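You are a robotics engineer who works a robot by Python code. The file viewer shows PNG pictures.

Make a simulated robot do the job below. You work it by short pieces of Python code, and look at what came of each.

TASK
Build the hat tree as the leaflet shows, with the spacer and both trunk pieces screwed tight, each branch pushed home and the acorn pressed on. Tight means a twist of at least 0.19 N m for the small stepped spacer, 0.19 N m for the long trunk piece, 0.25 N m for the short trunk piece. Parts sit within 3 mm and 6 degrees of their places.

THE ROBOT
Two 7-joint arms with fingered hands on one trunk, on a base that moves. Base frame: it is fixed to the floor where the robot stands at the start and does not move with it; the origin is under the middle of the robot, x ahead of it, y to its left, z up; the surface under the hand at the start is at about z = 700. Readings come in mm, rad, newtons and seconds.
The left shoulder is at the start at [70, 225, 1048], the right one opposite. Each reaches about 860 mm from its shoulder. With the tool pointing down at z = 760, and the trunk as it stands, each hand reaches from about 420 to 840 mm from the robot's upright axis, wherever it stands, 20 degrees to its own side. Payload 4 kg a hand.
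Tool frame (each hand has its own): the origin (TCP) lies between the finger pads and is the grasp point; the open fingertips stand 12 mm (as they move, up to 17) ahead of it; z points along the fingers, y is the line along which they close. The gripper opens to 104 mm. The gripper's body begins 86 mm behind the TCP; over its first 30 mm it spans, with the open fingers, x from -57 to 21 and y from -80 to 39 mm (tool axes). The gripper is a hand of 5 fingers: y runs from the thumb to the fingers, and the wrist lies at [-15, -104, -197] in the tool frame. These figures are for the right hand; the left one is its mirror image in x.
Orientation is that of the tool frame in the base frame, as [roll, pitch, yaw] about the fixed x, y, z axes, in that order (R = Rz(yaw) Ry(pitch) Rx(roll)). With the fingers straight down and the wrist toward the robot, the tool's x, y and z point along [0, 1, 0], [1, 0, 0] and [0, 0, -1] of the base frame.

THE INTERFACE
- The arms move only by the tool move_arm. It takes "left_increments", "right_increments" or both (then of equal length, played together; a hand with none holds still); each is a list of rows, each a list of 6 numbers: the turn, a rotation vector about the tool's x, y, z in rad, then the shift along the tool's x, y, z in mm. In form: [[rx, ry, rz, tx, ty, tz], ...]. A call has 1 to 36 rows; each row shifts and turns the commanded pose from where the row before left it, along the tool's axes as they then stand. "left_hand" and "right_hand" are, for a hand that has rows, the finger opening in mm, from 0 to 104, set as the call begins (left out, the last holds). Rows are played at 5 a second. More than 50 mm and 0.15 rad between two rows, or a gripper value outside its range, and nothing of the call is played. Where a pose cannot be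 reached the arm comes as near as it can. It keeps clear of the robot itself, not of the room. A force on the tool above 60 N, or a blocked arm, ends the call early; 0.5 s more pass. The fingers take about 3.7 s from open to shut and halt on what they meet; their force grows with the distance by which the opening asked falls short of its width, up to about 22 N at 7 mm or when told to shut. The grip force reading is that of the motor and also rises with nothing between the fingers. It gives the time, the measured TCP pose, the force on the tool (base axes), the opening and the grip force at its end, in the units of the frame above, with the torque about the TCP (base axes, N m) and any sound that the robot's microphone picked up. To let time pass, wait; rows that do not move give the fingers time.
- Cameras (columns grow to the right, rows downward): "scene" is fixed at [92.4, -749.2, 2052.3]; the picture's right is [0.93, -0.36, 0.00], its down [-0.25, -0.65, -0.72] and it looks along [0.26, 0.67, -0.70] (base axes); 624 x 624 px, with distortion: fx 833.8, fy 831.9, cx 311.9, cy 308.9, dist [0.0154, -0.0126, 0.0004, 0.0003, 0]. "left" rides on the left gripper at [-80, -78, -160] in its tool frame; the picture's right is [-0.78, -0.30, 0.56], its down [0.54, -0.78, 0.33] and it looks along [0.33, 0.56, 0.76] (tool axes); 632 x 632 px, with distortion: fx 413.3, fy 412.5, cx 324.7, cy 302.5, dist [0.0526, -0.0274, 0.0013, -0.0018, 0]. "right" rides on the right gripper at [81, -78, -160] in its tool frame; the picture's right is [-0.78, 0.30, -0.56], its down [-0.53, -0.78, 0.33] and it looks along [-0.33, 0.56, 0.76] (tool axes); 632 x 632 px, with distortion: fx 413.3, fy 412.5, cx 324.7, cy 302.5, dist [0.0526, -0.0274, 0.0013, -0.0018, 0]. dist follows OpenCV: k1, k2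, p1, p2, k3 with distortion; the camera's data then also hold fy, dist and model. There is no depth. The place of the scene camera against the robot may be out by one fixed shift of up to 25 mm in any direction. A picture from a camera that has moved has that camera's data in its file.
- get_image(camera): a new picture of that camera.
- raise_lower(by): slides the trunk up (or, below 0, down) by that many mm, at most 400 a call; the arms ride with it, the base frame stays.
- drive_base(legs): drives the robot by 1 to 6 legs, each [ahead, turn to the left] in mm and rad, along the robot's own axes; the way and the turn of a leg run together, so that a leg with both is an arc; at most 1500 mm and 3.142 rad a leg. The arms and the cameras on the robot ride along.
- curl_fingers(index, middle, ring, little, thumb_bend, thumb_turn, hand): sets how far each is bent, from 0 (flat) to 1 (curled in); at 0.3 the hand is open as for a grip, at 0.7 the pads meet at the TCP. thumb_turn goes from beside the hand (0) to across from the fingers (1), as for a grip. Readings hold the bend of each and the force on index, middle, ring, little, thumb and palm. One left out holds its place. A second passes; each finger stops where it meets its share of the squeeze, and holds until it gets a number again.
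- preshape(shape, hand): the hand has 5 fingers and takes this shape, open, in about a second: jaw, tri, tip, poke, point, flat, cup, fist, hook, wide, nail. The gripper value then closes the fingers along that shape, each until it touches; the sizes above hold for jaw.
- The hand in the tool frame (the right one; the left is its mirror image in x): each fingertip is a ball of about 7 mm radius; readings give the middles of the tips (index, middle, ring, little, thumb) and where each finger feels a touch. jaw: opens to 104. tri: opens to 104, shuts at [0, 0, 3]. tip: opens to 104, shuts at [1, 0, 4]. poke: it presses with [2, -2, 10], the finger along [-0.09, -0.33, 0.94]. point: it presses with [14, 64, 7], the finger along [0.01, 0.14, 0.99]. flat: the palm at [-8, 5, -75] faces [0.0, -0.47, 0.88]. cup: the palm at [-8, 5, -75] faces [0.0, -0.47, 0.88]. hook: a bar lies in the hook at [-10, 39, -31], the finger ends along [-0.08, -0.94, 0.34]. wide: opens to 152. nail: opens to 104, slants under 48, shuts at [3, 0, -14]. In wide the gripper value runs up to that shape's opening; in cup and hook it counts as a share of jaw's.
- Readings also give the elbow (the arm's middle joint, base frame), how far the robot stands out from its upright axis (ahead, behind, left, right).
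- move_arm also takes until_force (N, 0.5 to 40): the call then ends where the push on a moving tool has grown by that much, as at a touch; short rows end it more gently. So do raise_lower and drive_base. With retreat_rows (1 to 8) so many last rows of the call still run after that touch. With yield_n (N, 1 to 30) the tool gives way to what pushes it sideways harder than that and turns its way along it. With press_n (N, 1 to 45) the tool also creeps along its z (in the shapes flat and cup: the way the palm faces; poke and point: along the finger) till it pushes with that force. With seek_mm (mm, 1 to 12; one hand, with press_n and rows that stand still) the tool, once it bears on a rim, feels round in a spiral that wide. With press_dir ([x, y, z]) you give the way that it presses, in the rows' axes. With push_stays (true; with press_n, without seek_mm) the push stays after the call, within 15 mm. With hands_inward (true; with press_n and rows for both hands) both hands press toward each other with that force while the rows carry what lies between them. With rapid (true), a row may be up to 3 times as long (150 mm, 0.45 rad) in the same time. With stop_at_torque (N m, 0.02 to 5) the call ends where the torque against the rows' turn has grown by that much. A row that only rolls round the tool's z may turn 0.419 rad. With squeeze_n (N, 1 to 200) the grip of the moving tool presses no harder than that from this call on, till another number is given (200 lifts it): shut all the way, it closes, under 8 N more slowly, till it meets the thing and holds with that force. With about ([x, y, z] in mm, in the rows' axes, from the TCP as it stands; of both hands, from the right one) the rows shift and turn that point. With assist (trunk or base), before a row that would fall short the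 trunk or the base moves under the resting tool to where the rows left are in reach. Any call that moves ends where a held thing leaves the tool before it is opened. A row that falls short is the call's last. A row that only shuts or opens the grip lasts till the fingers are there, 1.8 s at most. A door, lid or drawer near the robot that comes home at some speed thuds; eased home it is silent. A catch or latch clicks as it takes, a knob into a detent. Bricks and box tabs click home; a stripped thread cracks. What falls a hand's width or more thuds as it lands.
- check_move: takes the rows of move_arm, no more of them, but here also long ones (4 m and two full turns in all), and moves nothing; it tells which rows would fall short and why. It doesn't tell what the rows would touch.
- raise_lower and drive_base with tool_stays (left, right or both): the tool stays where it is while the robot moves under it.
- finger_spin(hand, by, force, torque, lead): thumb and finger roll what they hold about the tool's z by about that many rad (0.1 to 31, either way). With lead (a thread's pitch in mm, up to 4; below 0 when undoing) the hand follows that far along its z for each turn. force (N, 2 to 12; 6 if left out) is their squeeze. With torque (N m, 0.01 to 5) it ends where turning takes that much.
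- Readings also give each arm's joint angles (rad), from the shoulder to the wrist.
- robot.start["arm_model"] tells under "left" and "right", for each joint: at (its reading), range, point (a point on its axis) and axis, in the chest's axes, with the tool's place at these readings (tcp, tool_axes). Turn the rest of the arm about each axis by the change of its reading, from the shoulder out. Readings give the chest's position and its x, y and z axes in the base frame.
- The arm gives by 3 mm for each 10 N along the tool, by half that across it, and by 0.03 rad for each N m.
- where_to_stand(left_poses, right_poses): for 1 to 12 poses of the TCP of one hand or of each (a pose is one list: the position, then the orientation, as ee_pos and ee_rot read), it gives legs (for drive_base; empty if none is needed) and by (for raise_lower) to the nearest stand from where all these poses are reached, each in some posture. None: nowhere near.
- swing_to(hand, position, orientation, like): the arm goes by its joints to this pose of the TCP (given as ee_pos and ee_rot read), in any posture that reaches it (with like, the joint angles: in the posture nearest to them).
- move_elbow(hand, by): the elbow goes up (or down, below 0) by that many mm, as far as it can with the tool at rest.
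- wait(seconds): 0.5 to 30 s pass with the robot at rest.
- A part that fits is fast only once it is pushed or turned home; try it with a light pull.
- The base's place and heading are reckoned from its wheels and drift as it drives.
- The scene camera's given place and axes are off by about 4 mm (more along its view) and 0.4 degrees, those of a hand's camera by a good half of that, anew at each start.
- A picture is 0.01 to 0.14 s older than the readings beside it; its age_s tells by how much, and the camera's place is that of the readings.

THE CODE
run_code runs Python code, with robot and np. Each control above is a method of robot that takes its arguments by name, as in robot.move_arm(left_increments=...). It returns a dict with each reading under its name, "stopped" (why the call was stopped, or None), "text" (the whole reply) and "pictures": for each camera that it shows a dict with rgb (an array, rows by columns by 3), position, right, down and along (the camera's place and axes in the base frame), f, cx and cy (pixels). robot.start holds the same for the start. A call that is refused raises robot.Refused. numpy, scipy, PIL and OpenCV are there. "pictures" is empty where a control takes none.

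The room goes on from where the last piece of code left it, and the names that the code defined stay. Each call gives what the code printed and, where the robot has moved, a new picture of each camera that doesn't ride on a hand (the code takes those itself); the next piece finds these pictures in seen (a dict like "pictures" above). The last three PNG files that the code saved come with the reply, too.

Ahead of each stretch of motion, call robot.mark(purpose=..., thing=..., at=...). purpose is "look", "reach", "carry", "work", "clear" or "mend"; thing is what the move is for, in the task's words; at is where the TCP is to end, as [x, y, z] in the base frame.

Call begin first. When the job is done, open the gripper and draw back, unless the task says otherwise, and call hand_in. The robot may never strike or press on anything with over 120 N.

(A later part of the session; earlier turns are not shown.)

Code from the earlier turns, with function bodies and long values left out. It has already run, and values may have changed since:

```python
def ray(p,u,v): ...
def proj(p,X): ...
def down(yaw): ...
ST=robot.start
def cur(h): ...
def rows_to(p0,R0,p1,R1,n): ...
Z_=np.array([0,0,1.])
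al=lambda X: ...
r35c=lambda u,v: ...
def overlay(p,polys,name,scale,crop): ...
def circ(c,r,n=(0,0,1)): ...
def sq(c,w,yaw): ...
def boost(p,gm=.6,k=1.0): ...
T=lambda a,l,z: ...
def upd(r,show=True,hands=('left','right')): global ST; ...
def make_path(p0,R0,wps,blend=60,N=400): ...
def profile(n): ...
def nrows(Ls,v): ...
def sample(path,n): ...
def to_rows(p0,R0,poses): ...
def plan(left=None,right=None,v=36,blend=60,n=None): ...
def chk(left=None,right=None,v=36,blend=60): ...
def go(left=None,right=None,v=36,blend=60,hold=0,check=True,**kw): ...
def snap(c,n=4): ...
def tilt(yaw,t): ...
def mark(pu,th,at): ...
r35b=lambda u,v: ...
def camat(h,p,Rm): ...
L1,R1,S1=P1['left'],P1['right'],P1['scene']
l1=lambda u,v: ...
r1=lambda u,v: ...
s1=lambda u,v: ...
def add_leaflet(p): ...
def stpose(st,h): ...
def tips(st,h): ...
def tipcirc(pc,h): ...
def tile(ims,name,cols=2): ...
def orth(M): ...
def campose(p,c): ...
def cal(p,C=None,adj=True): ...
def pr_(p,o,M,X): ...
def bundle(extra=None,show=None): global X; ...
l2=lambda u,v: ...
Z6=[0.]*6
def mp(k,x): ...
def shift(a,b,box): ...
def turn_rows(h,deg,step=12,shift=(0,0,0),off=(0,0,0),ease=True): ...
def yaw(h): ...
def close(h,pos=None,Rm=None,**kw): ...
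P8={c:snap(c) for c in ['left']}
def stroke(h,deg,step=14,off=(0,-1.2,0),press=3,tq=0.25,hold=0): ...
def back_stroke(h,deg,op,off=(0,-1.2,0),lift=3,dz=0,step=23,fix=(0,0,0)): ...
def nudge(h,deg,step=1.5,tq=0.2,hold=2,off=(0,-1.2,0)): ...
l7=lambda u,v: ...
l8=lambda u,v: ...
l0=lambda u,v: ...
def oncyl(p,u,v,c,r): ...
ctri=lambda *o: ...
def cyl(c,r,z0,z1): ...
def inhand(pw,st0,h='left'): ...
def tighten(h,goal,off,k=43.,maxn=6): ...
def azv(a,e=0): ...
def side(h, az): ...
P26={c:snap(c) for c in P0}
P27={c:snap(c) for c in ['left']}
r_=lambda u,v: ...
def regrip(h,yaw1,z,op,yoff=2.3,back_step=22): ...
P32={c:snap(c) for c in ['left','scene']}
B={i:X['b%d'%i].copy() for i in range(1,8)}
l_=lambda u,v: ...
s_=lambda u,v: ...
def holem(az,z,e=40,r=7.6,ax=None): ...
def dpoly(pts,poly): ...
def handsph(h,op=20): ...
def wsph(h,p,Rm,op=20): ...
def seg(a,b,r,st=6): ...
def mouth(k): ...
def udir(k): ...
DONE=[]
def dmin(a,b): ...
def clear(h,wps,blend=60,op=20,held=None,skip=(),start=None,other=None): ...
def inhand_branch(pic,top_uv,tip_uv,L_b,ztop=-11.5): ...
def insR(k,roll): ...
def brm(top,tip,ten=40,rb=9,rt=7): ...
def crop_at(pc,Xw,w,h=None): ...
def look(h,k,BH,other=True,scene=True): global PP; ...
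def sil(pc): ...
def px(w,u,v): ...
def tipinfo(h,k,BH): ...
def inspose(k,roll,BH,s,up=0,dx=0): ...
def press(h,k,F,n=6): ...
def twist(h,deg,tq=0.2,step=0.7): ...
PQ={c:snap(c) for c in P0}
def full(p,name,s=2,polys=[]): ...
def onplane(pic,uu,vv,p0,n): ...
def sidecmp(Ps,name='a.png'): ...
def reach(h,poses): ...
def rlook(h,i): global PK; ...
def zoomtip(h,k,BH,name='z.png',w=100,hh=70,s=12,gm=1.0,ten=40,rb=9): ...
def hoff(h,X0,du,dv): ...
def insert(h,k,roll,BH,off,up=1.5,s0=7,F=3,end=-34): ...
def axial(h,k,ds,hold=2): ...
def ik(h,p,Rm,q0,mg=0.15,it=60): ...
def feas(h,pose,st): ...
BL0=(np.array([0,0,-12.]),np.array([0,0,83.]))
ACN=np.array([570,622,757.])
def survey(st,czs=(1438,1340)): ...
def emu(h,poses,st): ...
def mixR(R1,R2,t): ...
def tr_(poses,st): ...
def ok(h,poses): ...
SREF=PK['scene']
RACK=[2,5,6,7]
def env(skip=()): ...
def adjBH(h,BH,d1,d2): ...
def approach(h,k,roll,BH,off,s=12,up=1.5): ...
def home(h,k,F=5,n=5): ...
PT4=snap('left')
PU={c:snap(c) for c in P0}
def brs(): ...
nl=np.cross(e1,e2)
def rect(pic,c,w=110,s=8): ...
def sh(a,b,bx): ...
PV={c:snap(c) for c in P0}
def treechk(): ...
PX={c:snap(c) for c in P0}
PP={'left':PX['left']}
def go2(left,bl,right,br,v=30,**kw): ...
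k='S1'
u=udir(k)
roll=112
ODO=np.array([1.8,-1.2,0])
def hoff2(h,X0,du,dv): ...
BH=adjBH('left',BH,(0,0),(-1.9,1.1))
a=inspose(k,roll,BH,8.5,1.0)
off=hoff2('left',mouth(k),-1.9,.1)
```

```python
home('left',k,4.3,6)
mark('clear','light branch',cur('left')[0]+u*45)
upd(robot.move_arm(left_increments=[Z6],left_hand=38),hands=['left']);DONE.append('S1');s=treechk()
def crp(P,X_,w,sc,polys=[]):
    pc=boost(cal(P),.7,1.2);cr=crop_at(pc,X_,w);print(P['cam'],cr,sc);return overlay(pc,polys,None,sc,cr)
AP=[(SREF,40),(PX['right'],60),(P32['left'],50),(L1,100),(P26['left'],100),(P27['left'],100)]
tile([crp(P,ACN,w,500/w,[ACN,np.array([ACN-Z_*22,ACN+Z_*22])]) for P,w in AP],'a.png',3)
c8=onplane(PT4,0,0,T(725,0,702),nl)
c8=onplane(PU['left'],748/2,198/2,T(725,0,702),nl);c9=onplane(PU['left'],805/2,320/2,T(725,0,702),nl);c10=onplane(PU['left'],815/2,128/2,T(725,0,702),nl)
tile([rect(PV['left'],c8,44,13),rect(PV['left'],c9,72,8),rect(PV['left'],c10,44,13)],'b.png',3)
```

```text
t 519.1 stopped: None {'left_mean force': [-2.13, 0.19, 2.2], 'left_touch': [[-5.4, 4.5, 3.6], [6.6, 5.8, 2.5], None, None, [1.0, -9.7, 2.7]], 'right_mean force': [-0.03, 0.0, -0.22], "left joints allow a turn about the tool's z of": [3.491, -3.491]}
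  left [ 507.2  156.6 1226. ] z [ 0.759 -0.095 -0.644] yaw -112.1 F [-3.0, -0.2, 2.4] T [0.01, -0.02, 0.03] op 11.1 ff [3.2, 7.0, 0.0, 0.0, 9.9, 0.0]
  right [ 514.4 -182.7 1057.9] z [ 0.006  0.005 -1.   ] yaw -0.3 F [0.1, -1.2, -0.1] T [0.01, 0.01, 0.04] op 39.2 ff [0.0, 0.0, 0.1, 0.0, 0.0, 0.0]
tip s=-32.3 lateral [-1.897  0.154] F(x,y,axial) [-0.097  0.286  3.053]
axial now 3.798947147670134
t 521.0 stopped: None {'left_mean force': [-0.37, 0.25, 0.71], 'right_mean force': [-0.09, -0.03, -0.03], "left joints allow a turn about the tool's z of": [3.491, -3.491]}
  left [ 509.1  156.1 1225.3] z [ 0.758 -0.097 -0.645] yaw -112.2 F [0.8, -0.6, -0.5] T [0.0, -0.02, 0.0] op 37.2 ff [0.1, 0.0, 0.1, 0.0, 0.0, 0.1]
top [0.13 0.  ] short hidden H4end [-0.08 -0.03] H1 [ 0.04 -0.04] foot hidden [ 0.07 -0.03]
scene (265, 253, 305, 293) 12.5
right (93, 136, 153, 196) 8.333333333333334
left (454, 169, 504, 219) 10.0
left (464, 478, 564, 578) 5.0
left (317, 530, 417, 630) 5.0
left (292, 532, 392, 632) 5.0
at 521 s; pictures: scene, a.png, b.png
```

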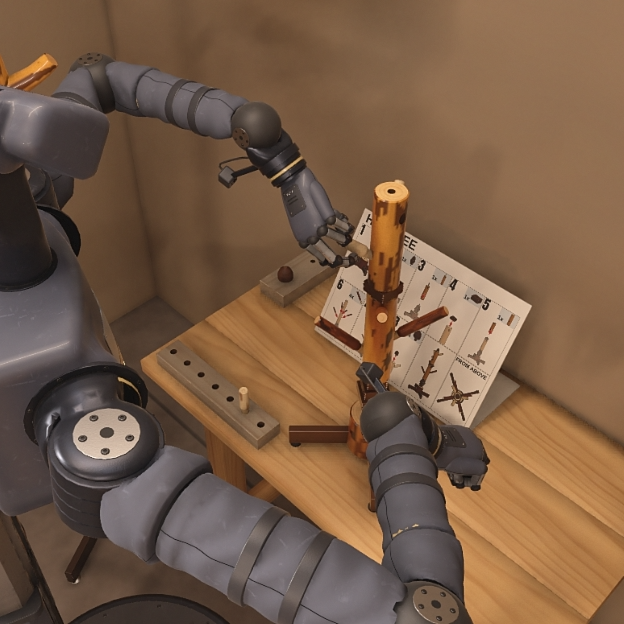

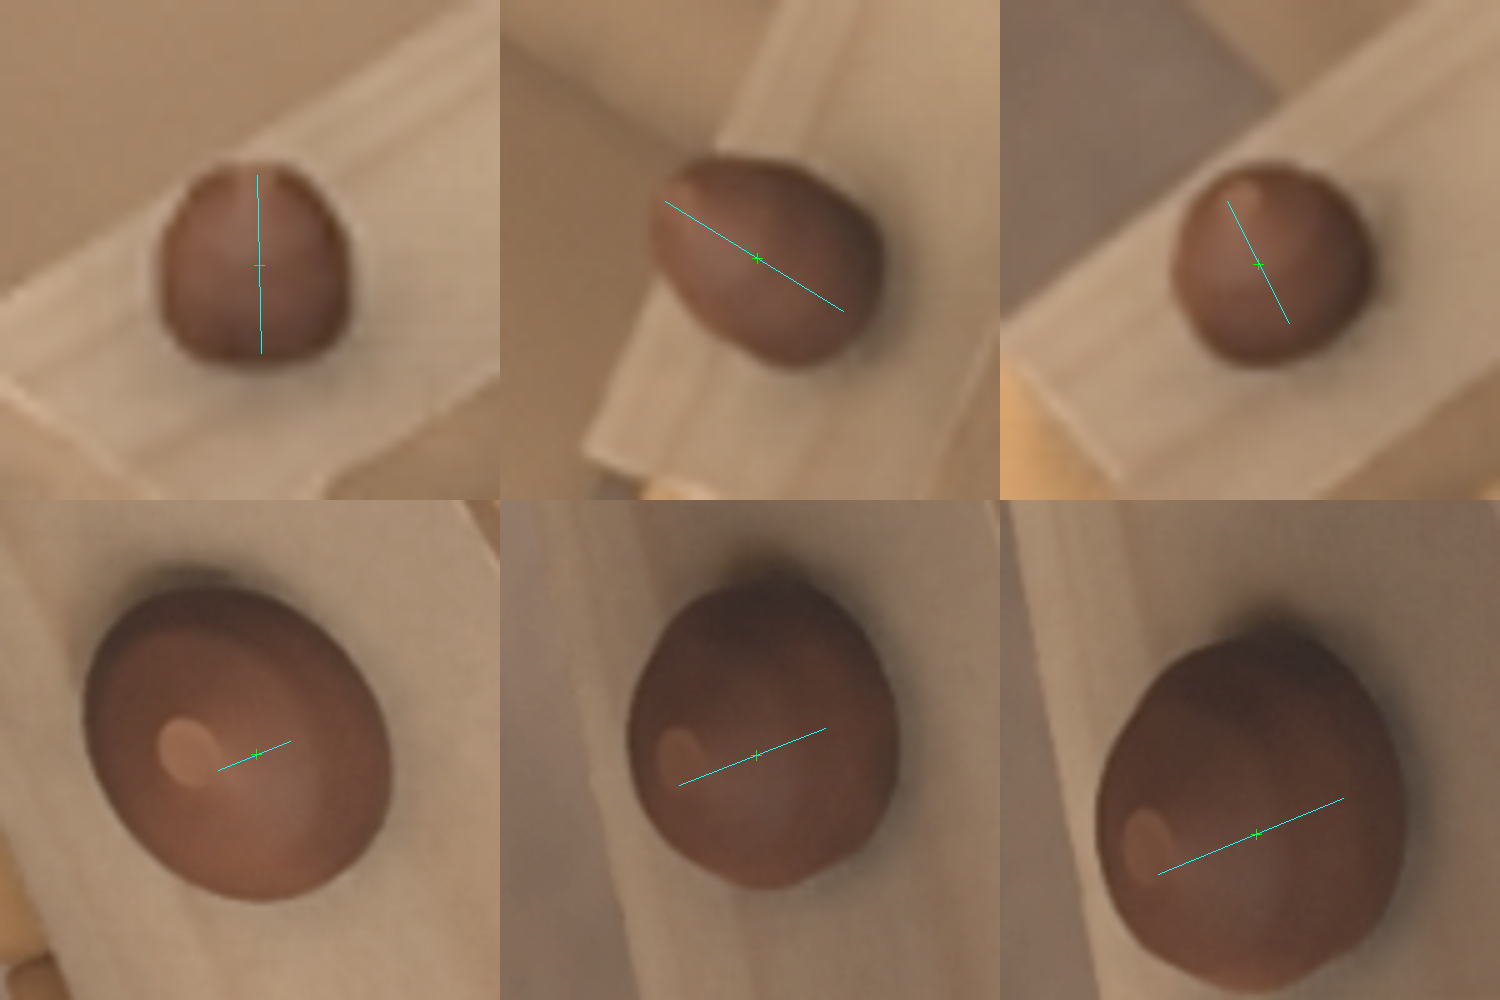

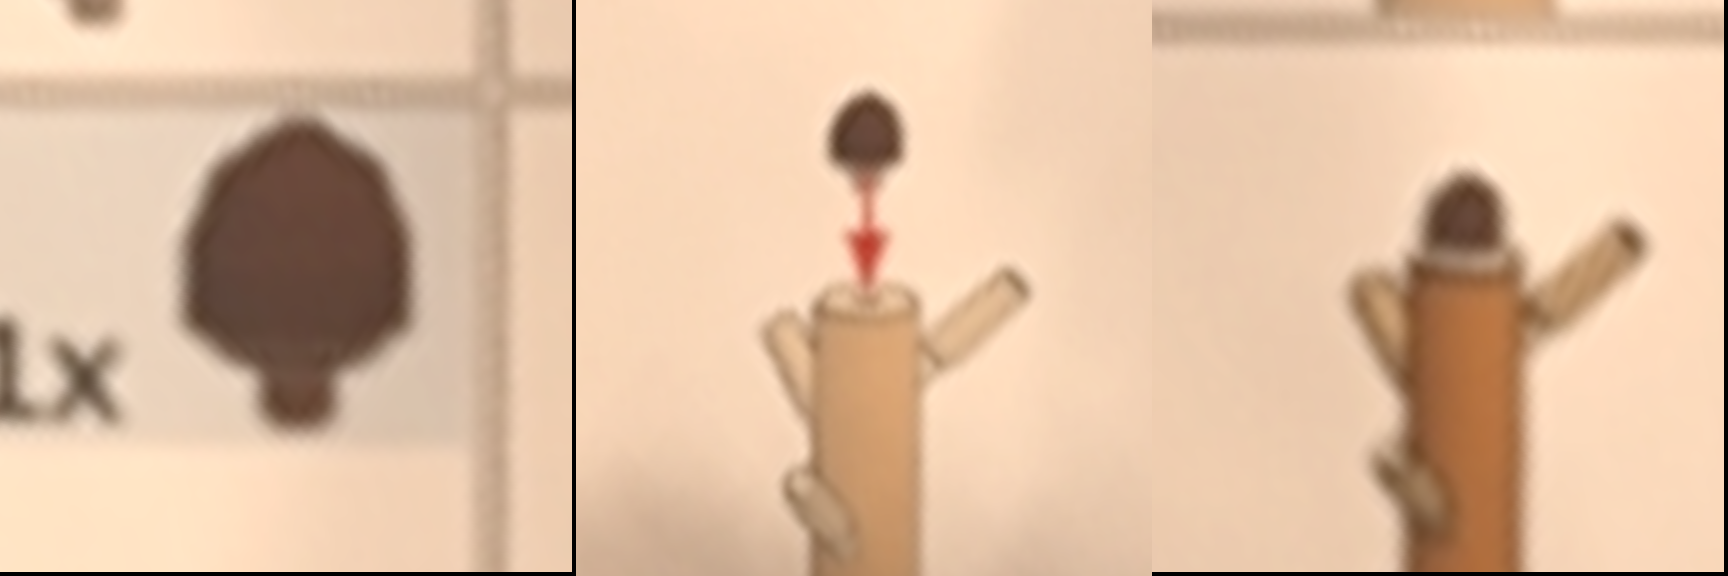

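```python
obs=[(L1,464+37.8-.4,478+50.4-.4),(P26['left'],317+36.4-.4,530+52-.4),(P27['left'],292+29.6-.4,532+69.2-.4),(P32['left'],478-.45,188.6-.45),(SREF,285.5-.46,267.1-.46),(PX['right'],114-.44,159.6-.44)]
AT,e=ctri(*obs);print(AT,e)
print('rack hole',ctri((SREF,312.5,261.3),(PX['right'],154,119.7),(P32['left'],733/1.4,235/1.4)))
PROF=[(0,3.6),(-8.5,12),(-23,17),(-32,17),(-41.5,7.5)]
def acm(top,d=Z_,stub=False): return [circ(top+d*z,r,d) for z,r in PROF+([(-51,5)] if stub else [])]
tile([crp(P,ACN,w,500/w,acm(AT)) for P,w in AP],'a.png',3)
tile([crp(P,ACN,50,14,acm(AT)) for P in (PQ['right'],P8['left'])],'b.png',2)
```

```text
[571.3 625.6 774.9] [0.5, 1.4, 0.6, 0.5, 0.5, 0.5]
rack hole (array([652.7, 659.8, 738.3]), [0.3, 0.4, 0.4])
scene (265, 253, 305, 293) 12.5
right (93, 136, 153, 196) 8.333333333333334
left (454, 169, 504, 219) 10.0
left (464, 478, 564, 578) 5.0
left (317, 530, 417, 630) 5.0
left (292, 532, 392, 632) 5.0
right (292, 472, 342, 522) 14
left (363, 0, 413, 50) 14
at 521 s; pictures: a.png, b.png
```

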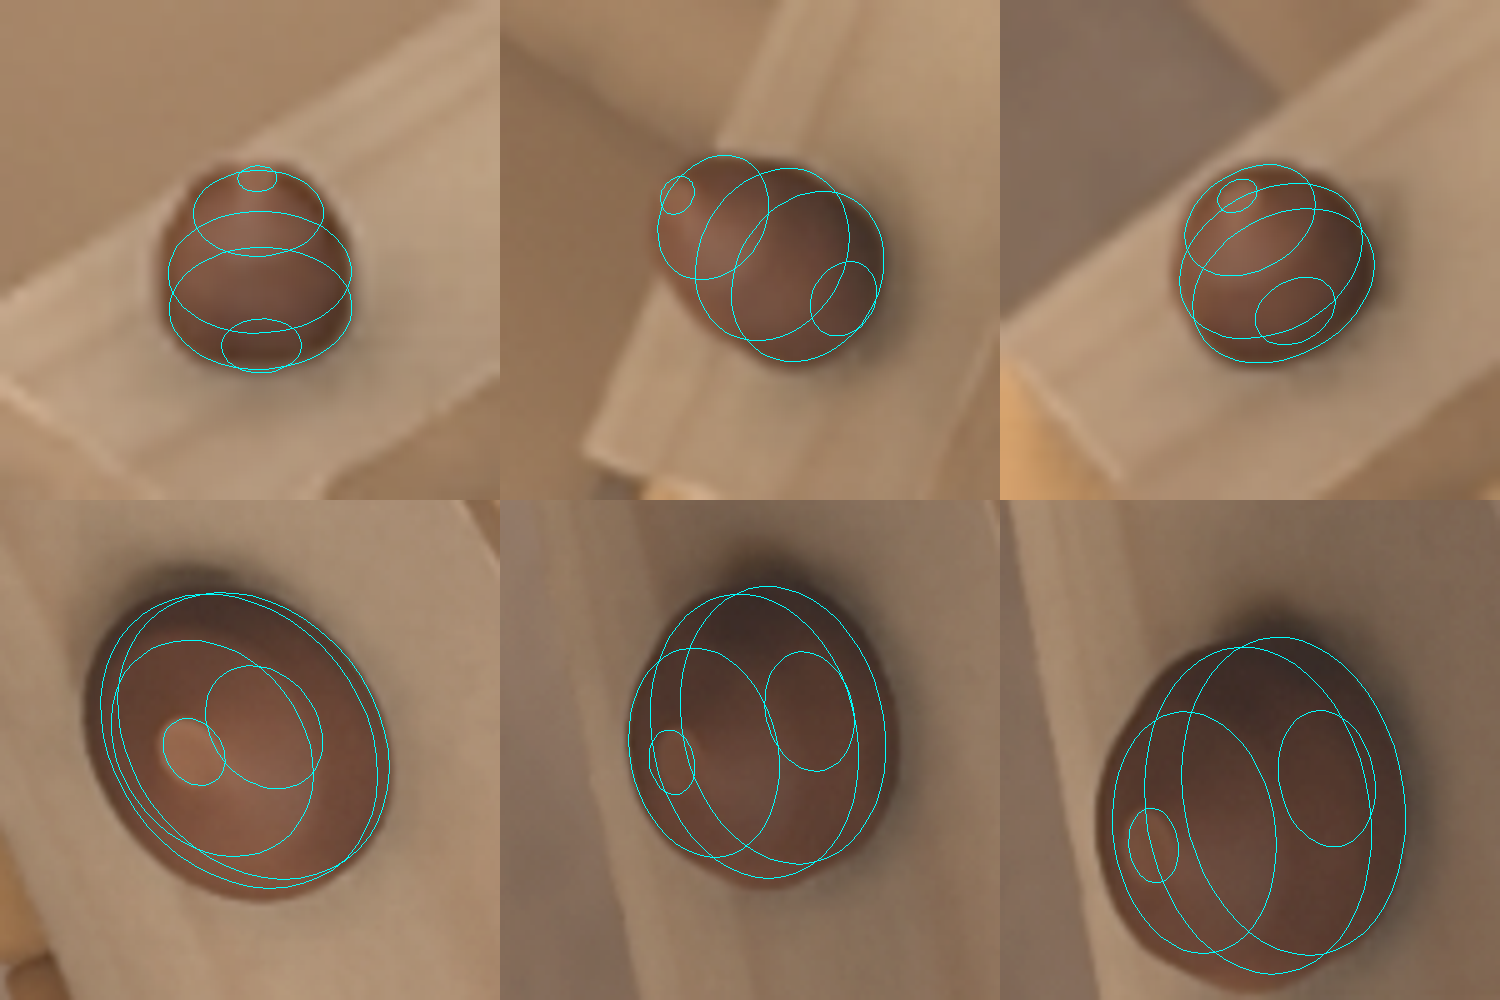

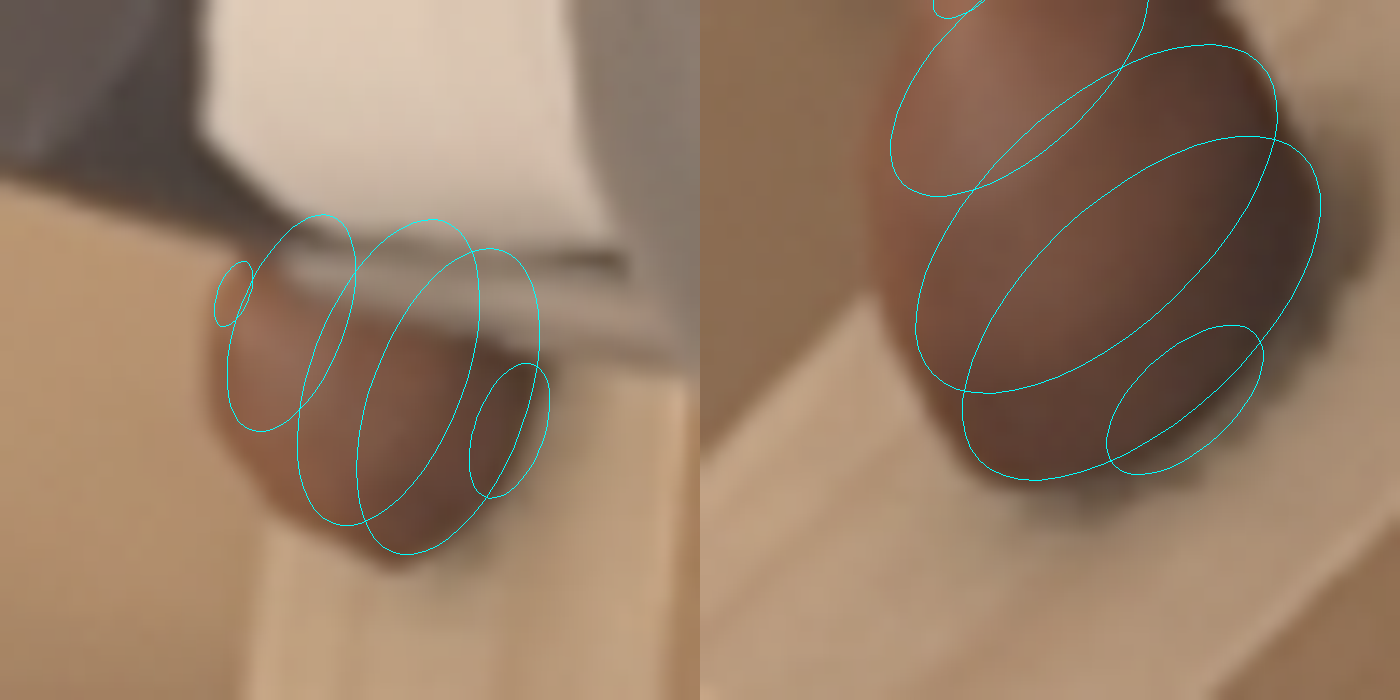

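```python
PROF=[(0,3.6),(-8,12.6),(-20,18),(-30,18),(-38,8)]
def acm(top,d=Z_,stub=False): return [circ(top+d*z,r,d) for z,r in PROF+([(-48,5)] if stub else [])]
Ra=down(35);LW=(np.array([560,605,990.]),Ra)
p,Rm=cur('left');wl=[(p+u*48,Rm),(np.array([450,340,1170.]),mixR(Rm,Ra,.4)),LW]
clear('left',wl,[18,90],op=38)
mark('reach','acorn',AT-Z_*21.5)
go(left=wl,blend=[18,90],v=36);print(ST['left_elbow'],ST['left_joint angles'])
s=treechk();overlay(boost(cal(s),.75,1.1),[],'a.png',10,(325,170,425,275))
cx,cy,cz=ST['chest position'];th=np.degrees(ST['robot x, y, heading'][2]);s2=(cx,cy,th,cz-120)
print(ok('left',tr_([(AT+Z_*30,Ra),(AT+ODO-Z_*25,Ra)],s2)),ok('right',tr_([(np.array([385,10,915.]),down(5)),(B[6]+Z_*60,down(65)),(B[6]-Z_*14,down(65))],s2)))
```

```text
clearance {'trunk': 28, 'rim': 50, 'S2': 52, 'S1': 7}
28 rows: every row is in reach
t 527.1 stopped: None {"left joints allow a turn about the tool's z of": [0.175, -1.396]}
  left [562.2 604.3 987.1] z [-0.005 -0.002 -1.   ] yaw 35.0 F [0.4, -0.2, -0.4] T [0.02, 0.01, -0.01] op 37.7 ff [0.0, 0.0, 0.1, 0.0, 0.0, 0.0]
[185.7, 521.2, 1312.0] [1.239, 1.136, -1.672, 1.154, 1.058, -0.66, 0.92]
top [0.13 0.01] short [0.11 0.05] H4end [-0.09 -0.05] H1 [ 0.06 -0.03] foot hidden [ 0.08 -0.01]
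OK OK
at 527 s; pictures: scene, a.png
```

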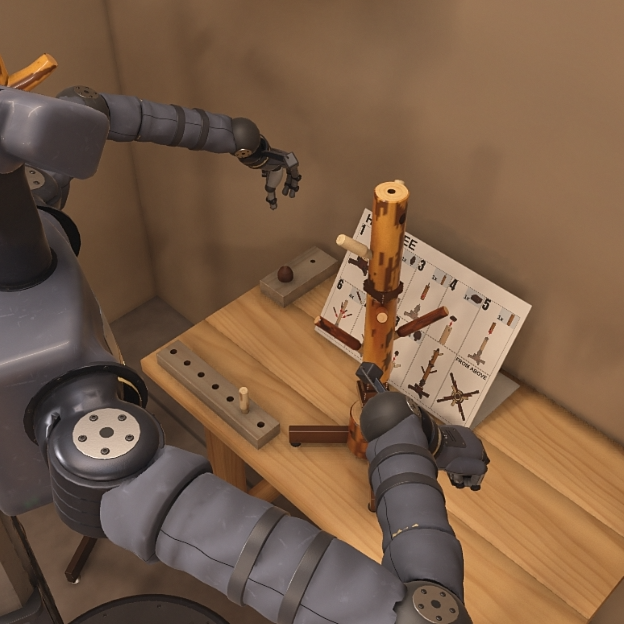

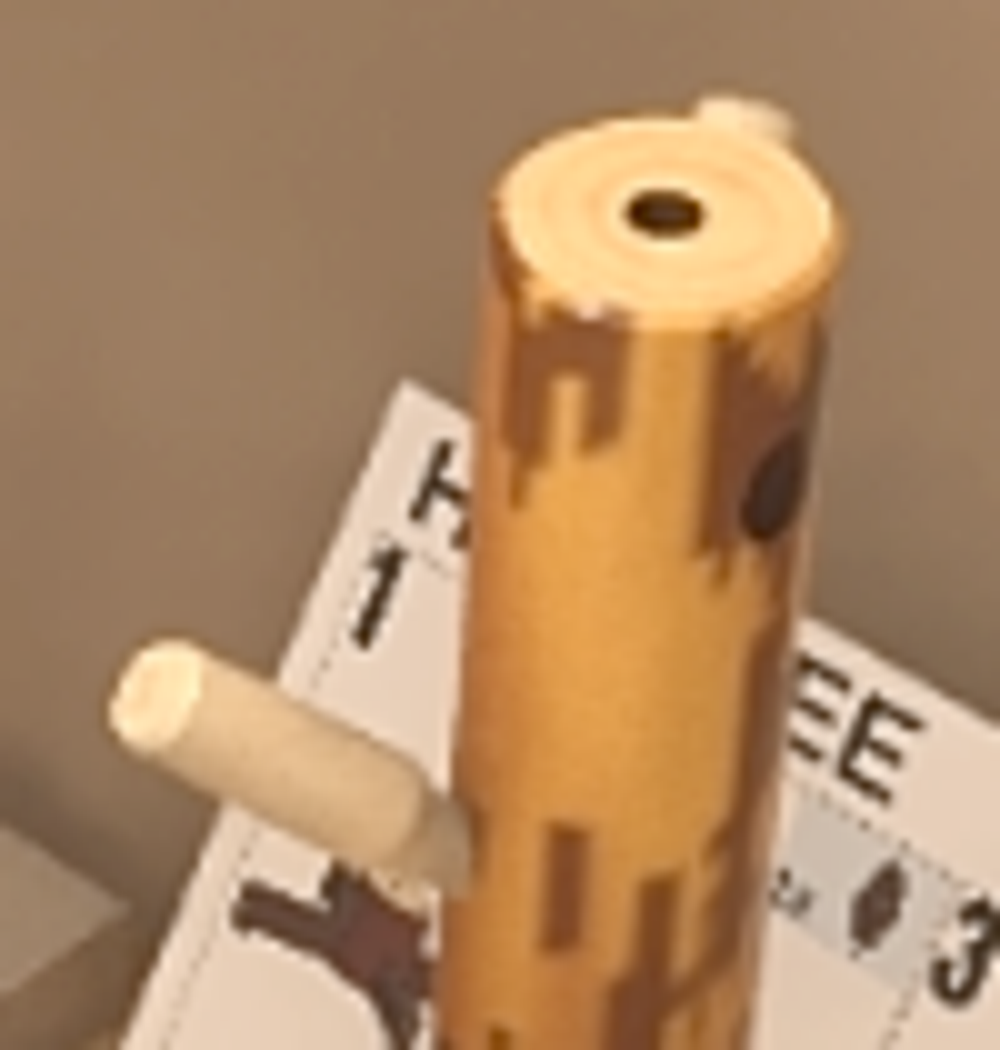

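```python
overlay(boost(cal(s),.75,1.1),brs(),'a.png',10,(325,170,425,275))
mark('reach','light branch and acorn',B[6]-Z_*12)
upd(robot.raise_lower(by=-120));print(ST['chest position'],ST['left_elbow'],ST['right_elbow'])
Rq=down(65);b=B[6]+ODO
wl=[(AT+ODO+Z_*22,Ra)];wr=[(np.array([385,10,915.]),down(5)),(b+[-8,-15,70],Rq),(b+Z_*22,Rq)]
clear('right',wr,50,op=39)
go2(wl,20,wr,50,v=34,left_hand=58)
rlook('right',6);PA=snap('left');print(ST['left_elbow'],ST['right_elbow'])
pc=boost(cal(PA),.75,1.1);cra=crop_at(pc,AT-Z_*10,200,160);print(cra);overlay(pc,acm(AT+ODO)+[cur('left')[0]],'b.png',5,cra)
```

```text
t 529.0 stopped: None {}
  left [561.1 604.7 868.9] z [-0.002 -0.003 -1.   ] yaw 34.9 F [0.6, 0.3, 0.2] T [0.03, -0.01, 0.02] op 37.7 ff [0.0, 0.0, 0.0, 0.0, 0.0, 0.0]
  right [ 515.7 -183.1  937.3] z [ 0.004  0.004 -1.   ] yaw -0.3 F [-0.9, 0.1, -0.5] T [0.0, -0.04, -0.02] op 39.2 ff [0.0, 0.0, 0.1, 0.0, 0.0, 0.0]
[1.3, -4.8, 1247.1] [189.7, 521.8, 1195.4] [300.9, -478.8, 1214.8]
clearance {'b6': 18}
21 every row is in reach
t 533.8 stopped: None {"left joints allow a turn about the tool's z of": [0.0, -1.047], "right joints allow a turn about the tool's z of": [0.349, -0.349]}
  left [576.1 622.  797.8] z [ 0.004 -0.006 -1.   ] yaw 35.0 F [0.9, 0.4, -0.5] T [-0.01, 0.0, 0.0] op 56.9 ff [0.0, 0.0, 0.0, 0.0, 0.1, 0.0]
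  right [359.1 287.4 821.5] z [-0.003  0.002 -1.   ] yaw 64.9 F [0.8, -0.6, 0.5] T [-0.01, 0.01, 0.01] op 39.2 ff [0.0, 0.0, 0.0, 0.0, 0.0, 0.0]
branch top in tool [-1.115  1.831 21.68 ]
[224.0, 494.1, 1147.6] [335.4, -123.8, 1056.7]
(256, 317, 456, 477)
at 534 s; pictures: scene, a.png, h.png, b.png
```

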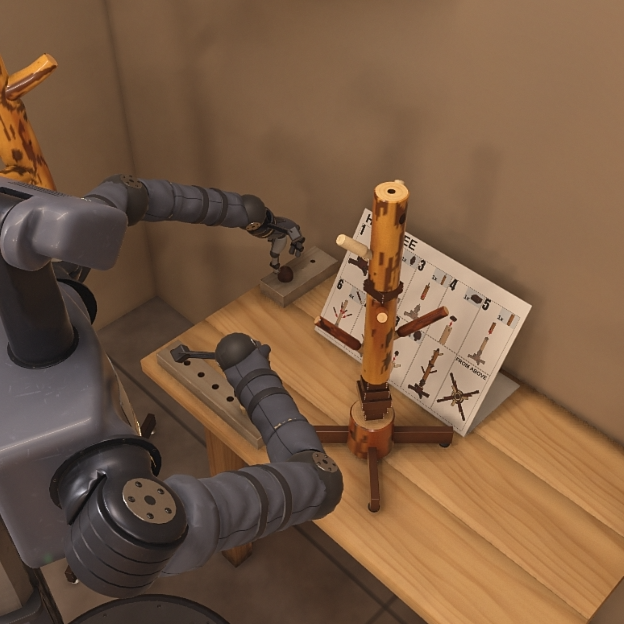

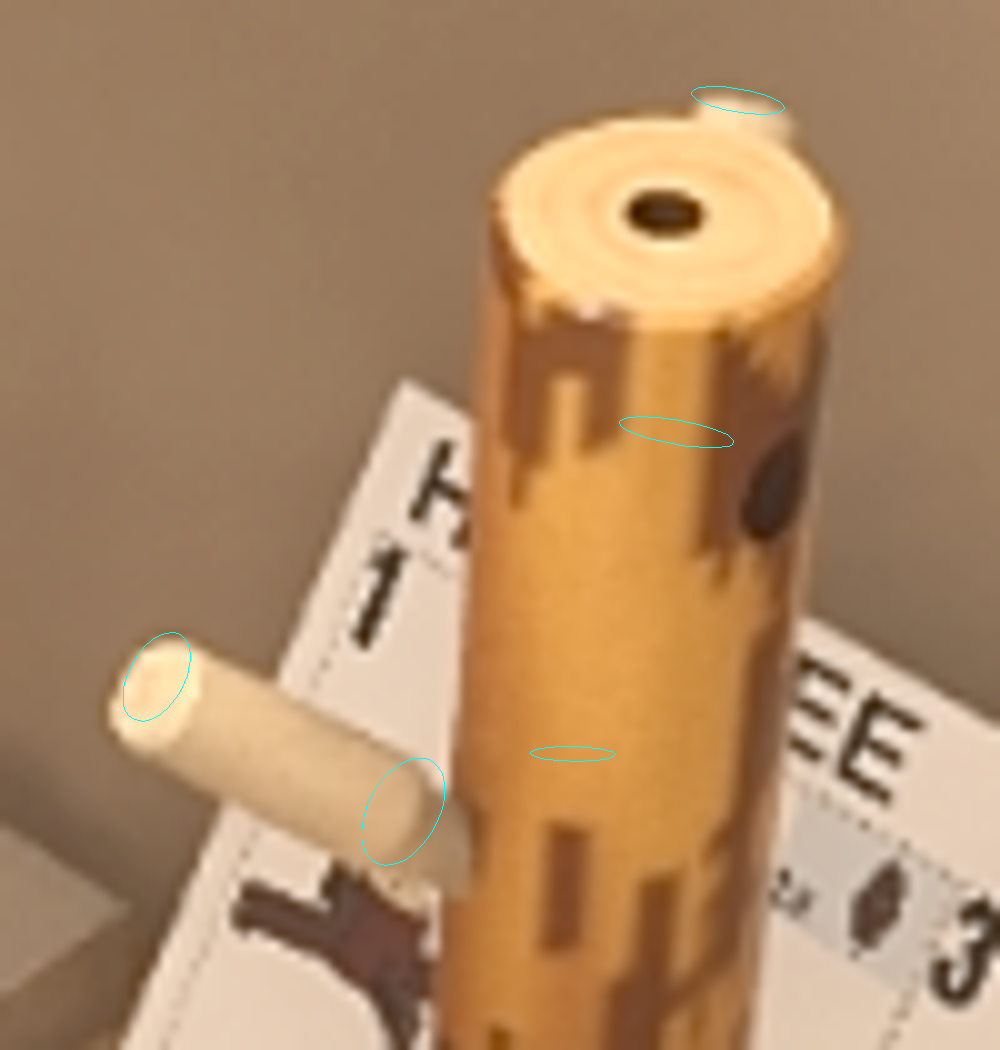

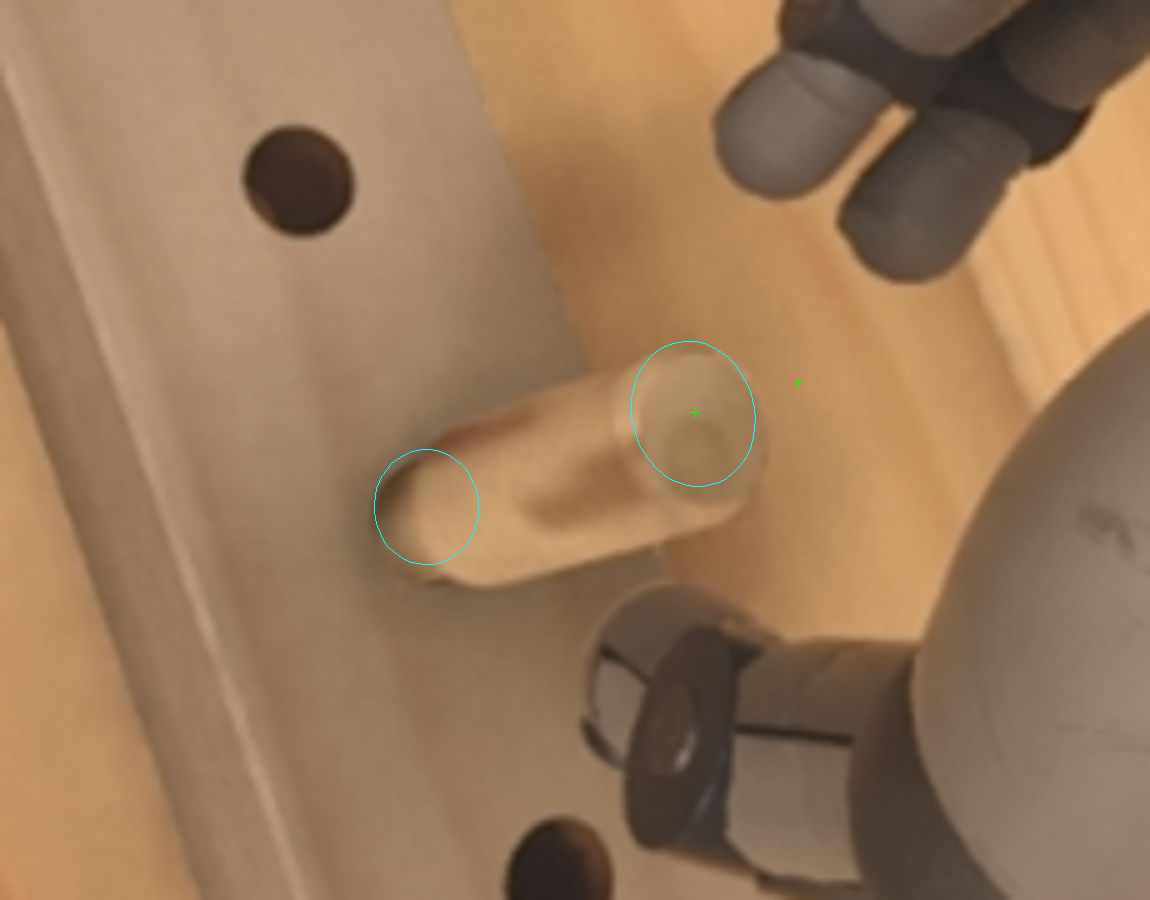

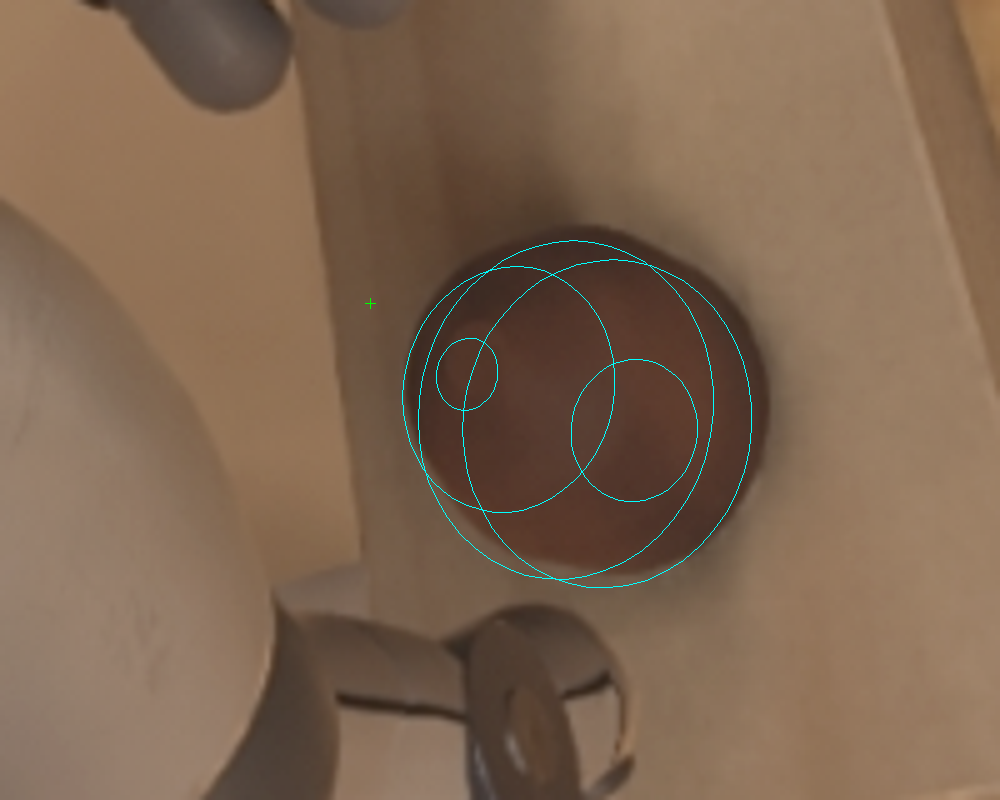

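```python
b=onplane(PK['right'],*px('h',700,428)[1:],B[6],Z_);print(b-B[6])
c0=AT+ODO-Z_*22;uv=proj(cal(PA),c0);ac=onplane(PA,uv[0]+2.2,uv[1]-3,c0,Z_);print(ac-c0+ODO)
go(left=[(ac+Z_*20,Ra),(ac+Z_*.5,Ra)],right=[(b+Z_*6,Rq),(b-Z_*12,Rq)],v=9,blend=6)
rlook('right',6);PA=snap('left')
pc=boost(cal(PA),.65,1.2);cra=crop_at(pc,AT-Z_*15,200,160);overlay(pc,acm(ac+Z_*22)+[cur('left')[0]],'b.png',5,cra)
for h,q in (('left',ac),('right',b)): p,Rm=cur(h);print(h,Rm.T@(q-p))
overlay(boost(cal(PK['scene']),.7,1.2),[],'a.png',10,(250,235,330,310))
```

```text
[ 0.592 -1.493  0.   ]
[ 3.574 -2.227  0.   ]
7 rows: every row is in reach
t 535.6 stopped: None {"left joints allow a turn about the tool's z of": [0.0, 0.0], "right joints allow a turn about the tool's z of": [0.175, -0.349]}
  left [574.5 626.7 752.3] z [ 0.001  0.005 -1.   ] yaw 34.9 F [0.2, -0.3, 0.1] T [0.0, 0.0, 0.0] op 56.9 ff [0.0, 0.0, 0.0, 0.0, 0.0, 0.1]
  right [362.2 287.  786.5] z [ 0.004 -0.006 -1.   ] yaw 64.9 F [-0.8, -0.2, 0.6] T [-0.01, 0.0, 0.01] op 39.2 ff [0.1, 0.1, 0.1, 0.1, 0.0, 0.0]
branch top in tool [  1.867   0.843 -13.331]
left [-2.94  -1.595 -0.617]
right [  0.698  -0.258 -13.32 ]
at 536 s; pictures: scene, h.png, b.png, a.png
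```

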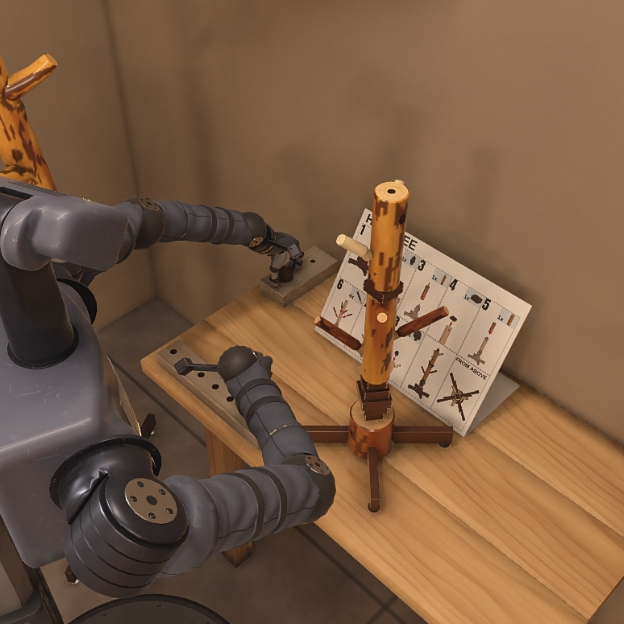

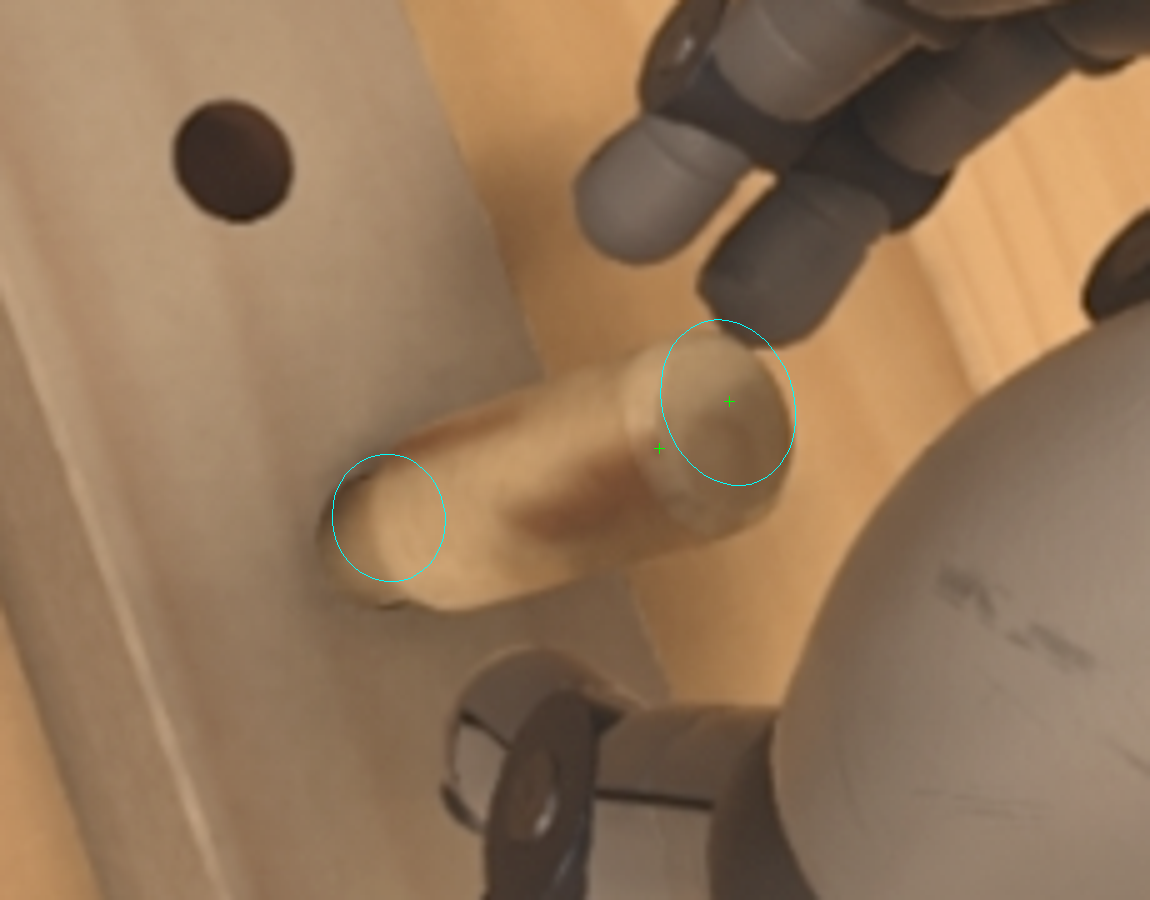

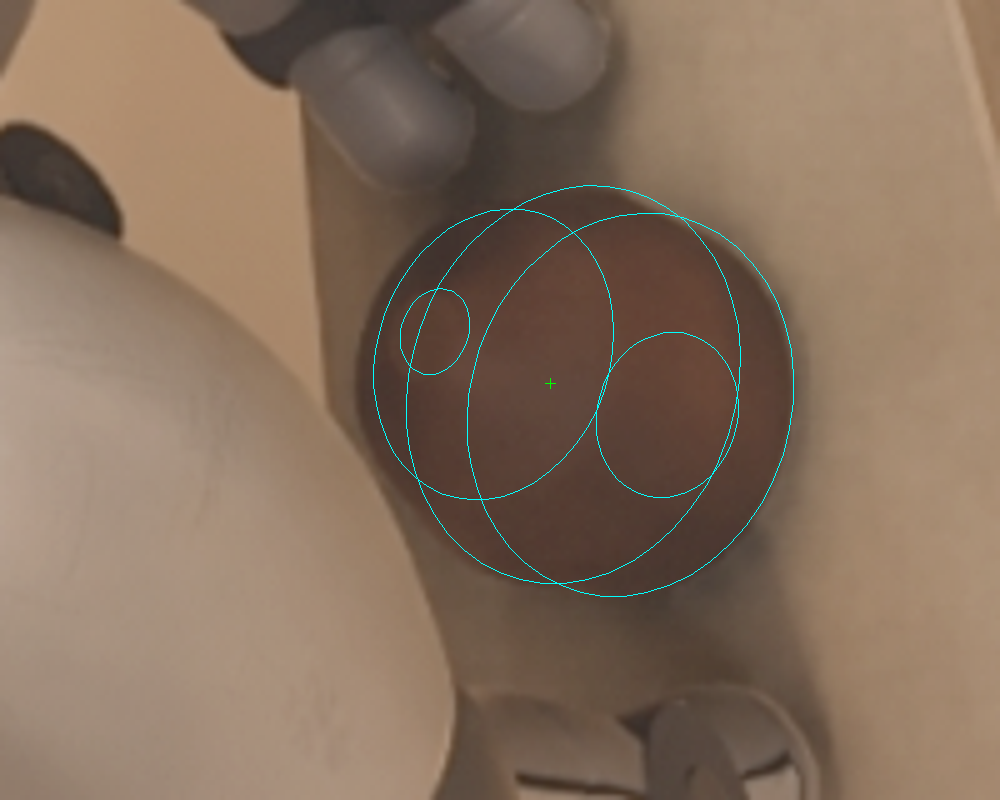

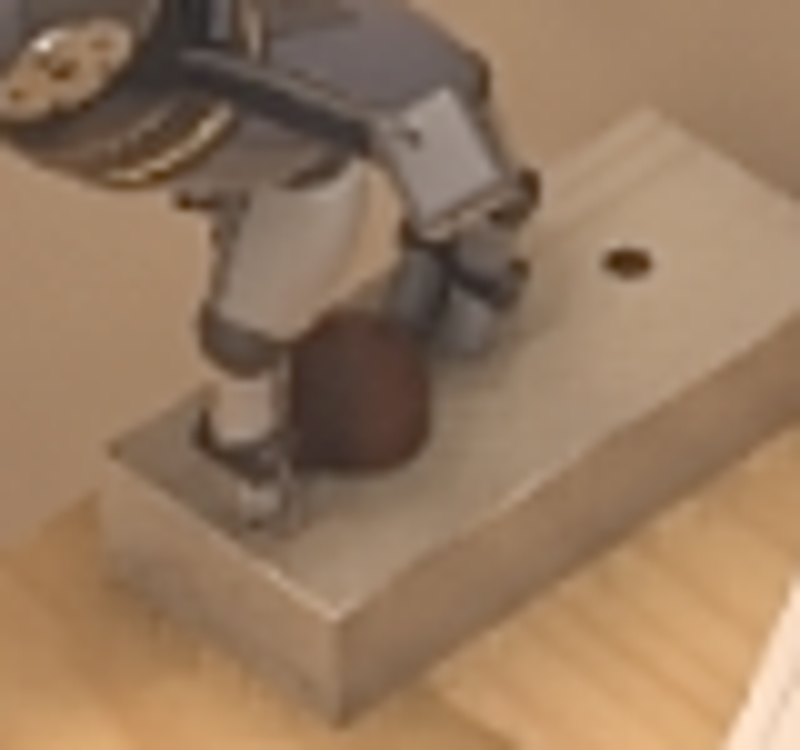

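```python
upd(robot.move_arm(left_increments=[[0,0,0,-2.2,-1.5,-.6]]+[Z6]*6,right_increments=[[0,0,0,1.2,-.8,0]]+[Z6]*6,left_hand=0,right_hand=0,squeeze_n=12))
print(ST['left_fingertips'],ST['right_fingertips']);RACK[:]=[]
rlook('right',6);PA=snap('left');p,Rm=cur('left')
AH=np.array([0,0,-22.])
pc=boost(cal(PA),.65,1.2);cra=crop_at(pc,p,200,160);overlay(pc,acm(p+Rm@AH),'b.png',5,cra);print(p[2]+22)
k='S3';u=udir(k);pr,Rr=cur('right')
LW=(np.array([575,470,1080.]),down(15));wl=[(p+Z_*70,Rm),LW]
clear('left',wl,30,op=36)
for roll in (90,105,120):
    a=inspose(k,roll,BL0,28)
    wr=[(pr+Z_*72,Rr),(np.array([385,10,915.]),down(5)),(np.array([560,-140,1160.]),mixR(down(0),a[1],.55)),inspose(k,roll,BL0,60,-10),a]
    print(roll,ok('right',wr+[inspose(k,roll,BL0,-35)]));clear('right',wr,[25,70,90,14],held=BL0);clear('right',[inspose(k,roll,BL0,-35)],start=a,op=38);chk(right=wr,blend=[25,70,90,14])
```

```text
t 538.0 stopped: None {'left_mean force': [0.37, 0.26, -0.16], 'left_touch': [[-6.6, 14.5, 3.3], [5.5, 16.1, 3.0], None, None, [0.0, -17.7, 3.1]], 'right_mean force': [0.01, 0.11, 0.17], 'right_touch': [[7.1, 7.3, 4.0], [-5.8, 8.0, 5.0], None, None, [1.6, -7.4, 3.1]], "left joints allow a turn about the tool's z of": [0.0, -0.698], "right joints allow a turn about the tool's z of": [0.175, -0.349]}
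  left [572.  622.2 752.6] z [ 0.     0.006 -1.   ] yaw 34.9 F [0.2, 0.9, -1.0] T [0.03, -0.02, -0.03] op 27.1 ff [6.2, 5.8, 0.1, 0.1, 11.0, 0.0]
  right [363.  287.7 786.3] z [ 0.005 -0.004 -1.   ] yaw 64.9 F [-0.5, 0.2, 0.4] T [0.0, 0.02, 0.01] op 12.0 ff [5.7, 5.5, 0.0, 0.0, 10.2, 0.0]
[[-9.2, 18.5, 3.3], [8.5, 20.9, 2.9], [25.3, -7.2, -63.9], [36.5, -6.3, -69.2], [0.1, -22.9, 3.4]] [[8.7, 11.9, 4.3], [-9.3, 10.6, 3.1], [-23.5, -6.8, -62.3], [-35.4, -6.5, -68.7], [-0.3, -14.4, 2.2]]
branch top in tool [  2.294  -0.103 -13.531]
774.6
clearance {}
90 OK
clearance {'B-trunk': 18, 'B-rim': 19}
clearance {'trunk': 28, 'rim': 27}
32 rows: every row is in reach
105 OK
clearance {'B-trunk': 18, 'B-rim': 19}
clearance {'trunk': 29, 'rim': 28}
32 rows: every row is in reach
120 OK
clearance {'B-trunk': 18, 'B-rim': 19}
clearance {'trunk': 26, 'rim': 24}
32 rows: every row is in reach
at 538 s; pictures: scene, h.png, b.png
```

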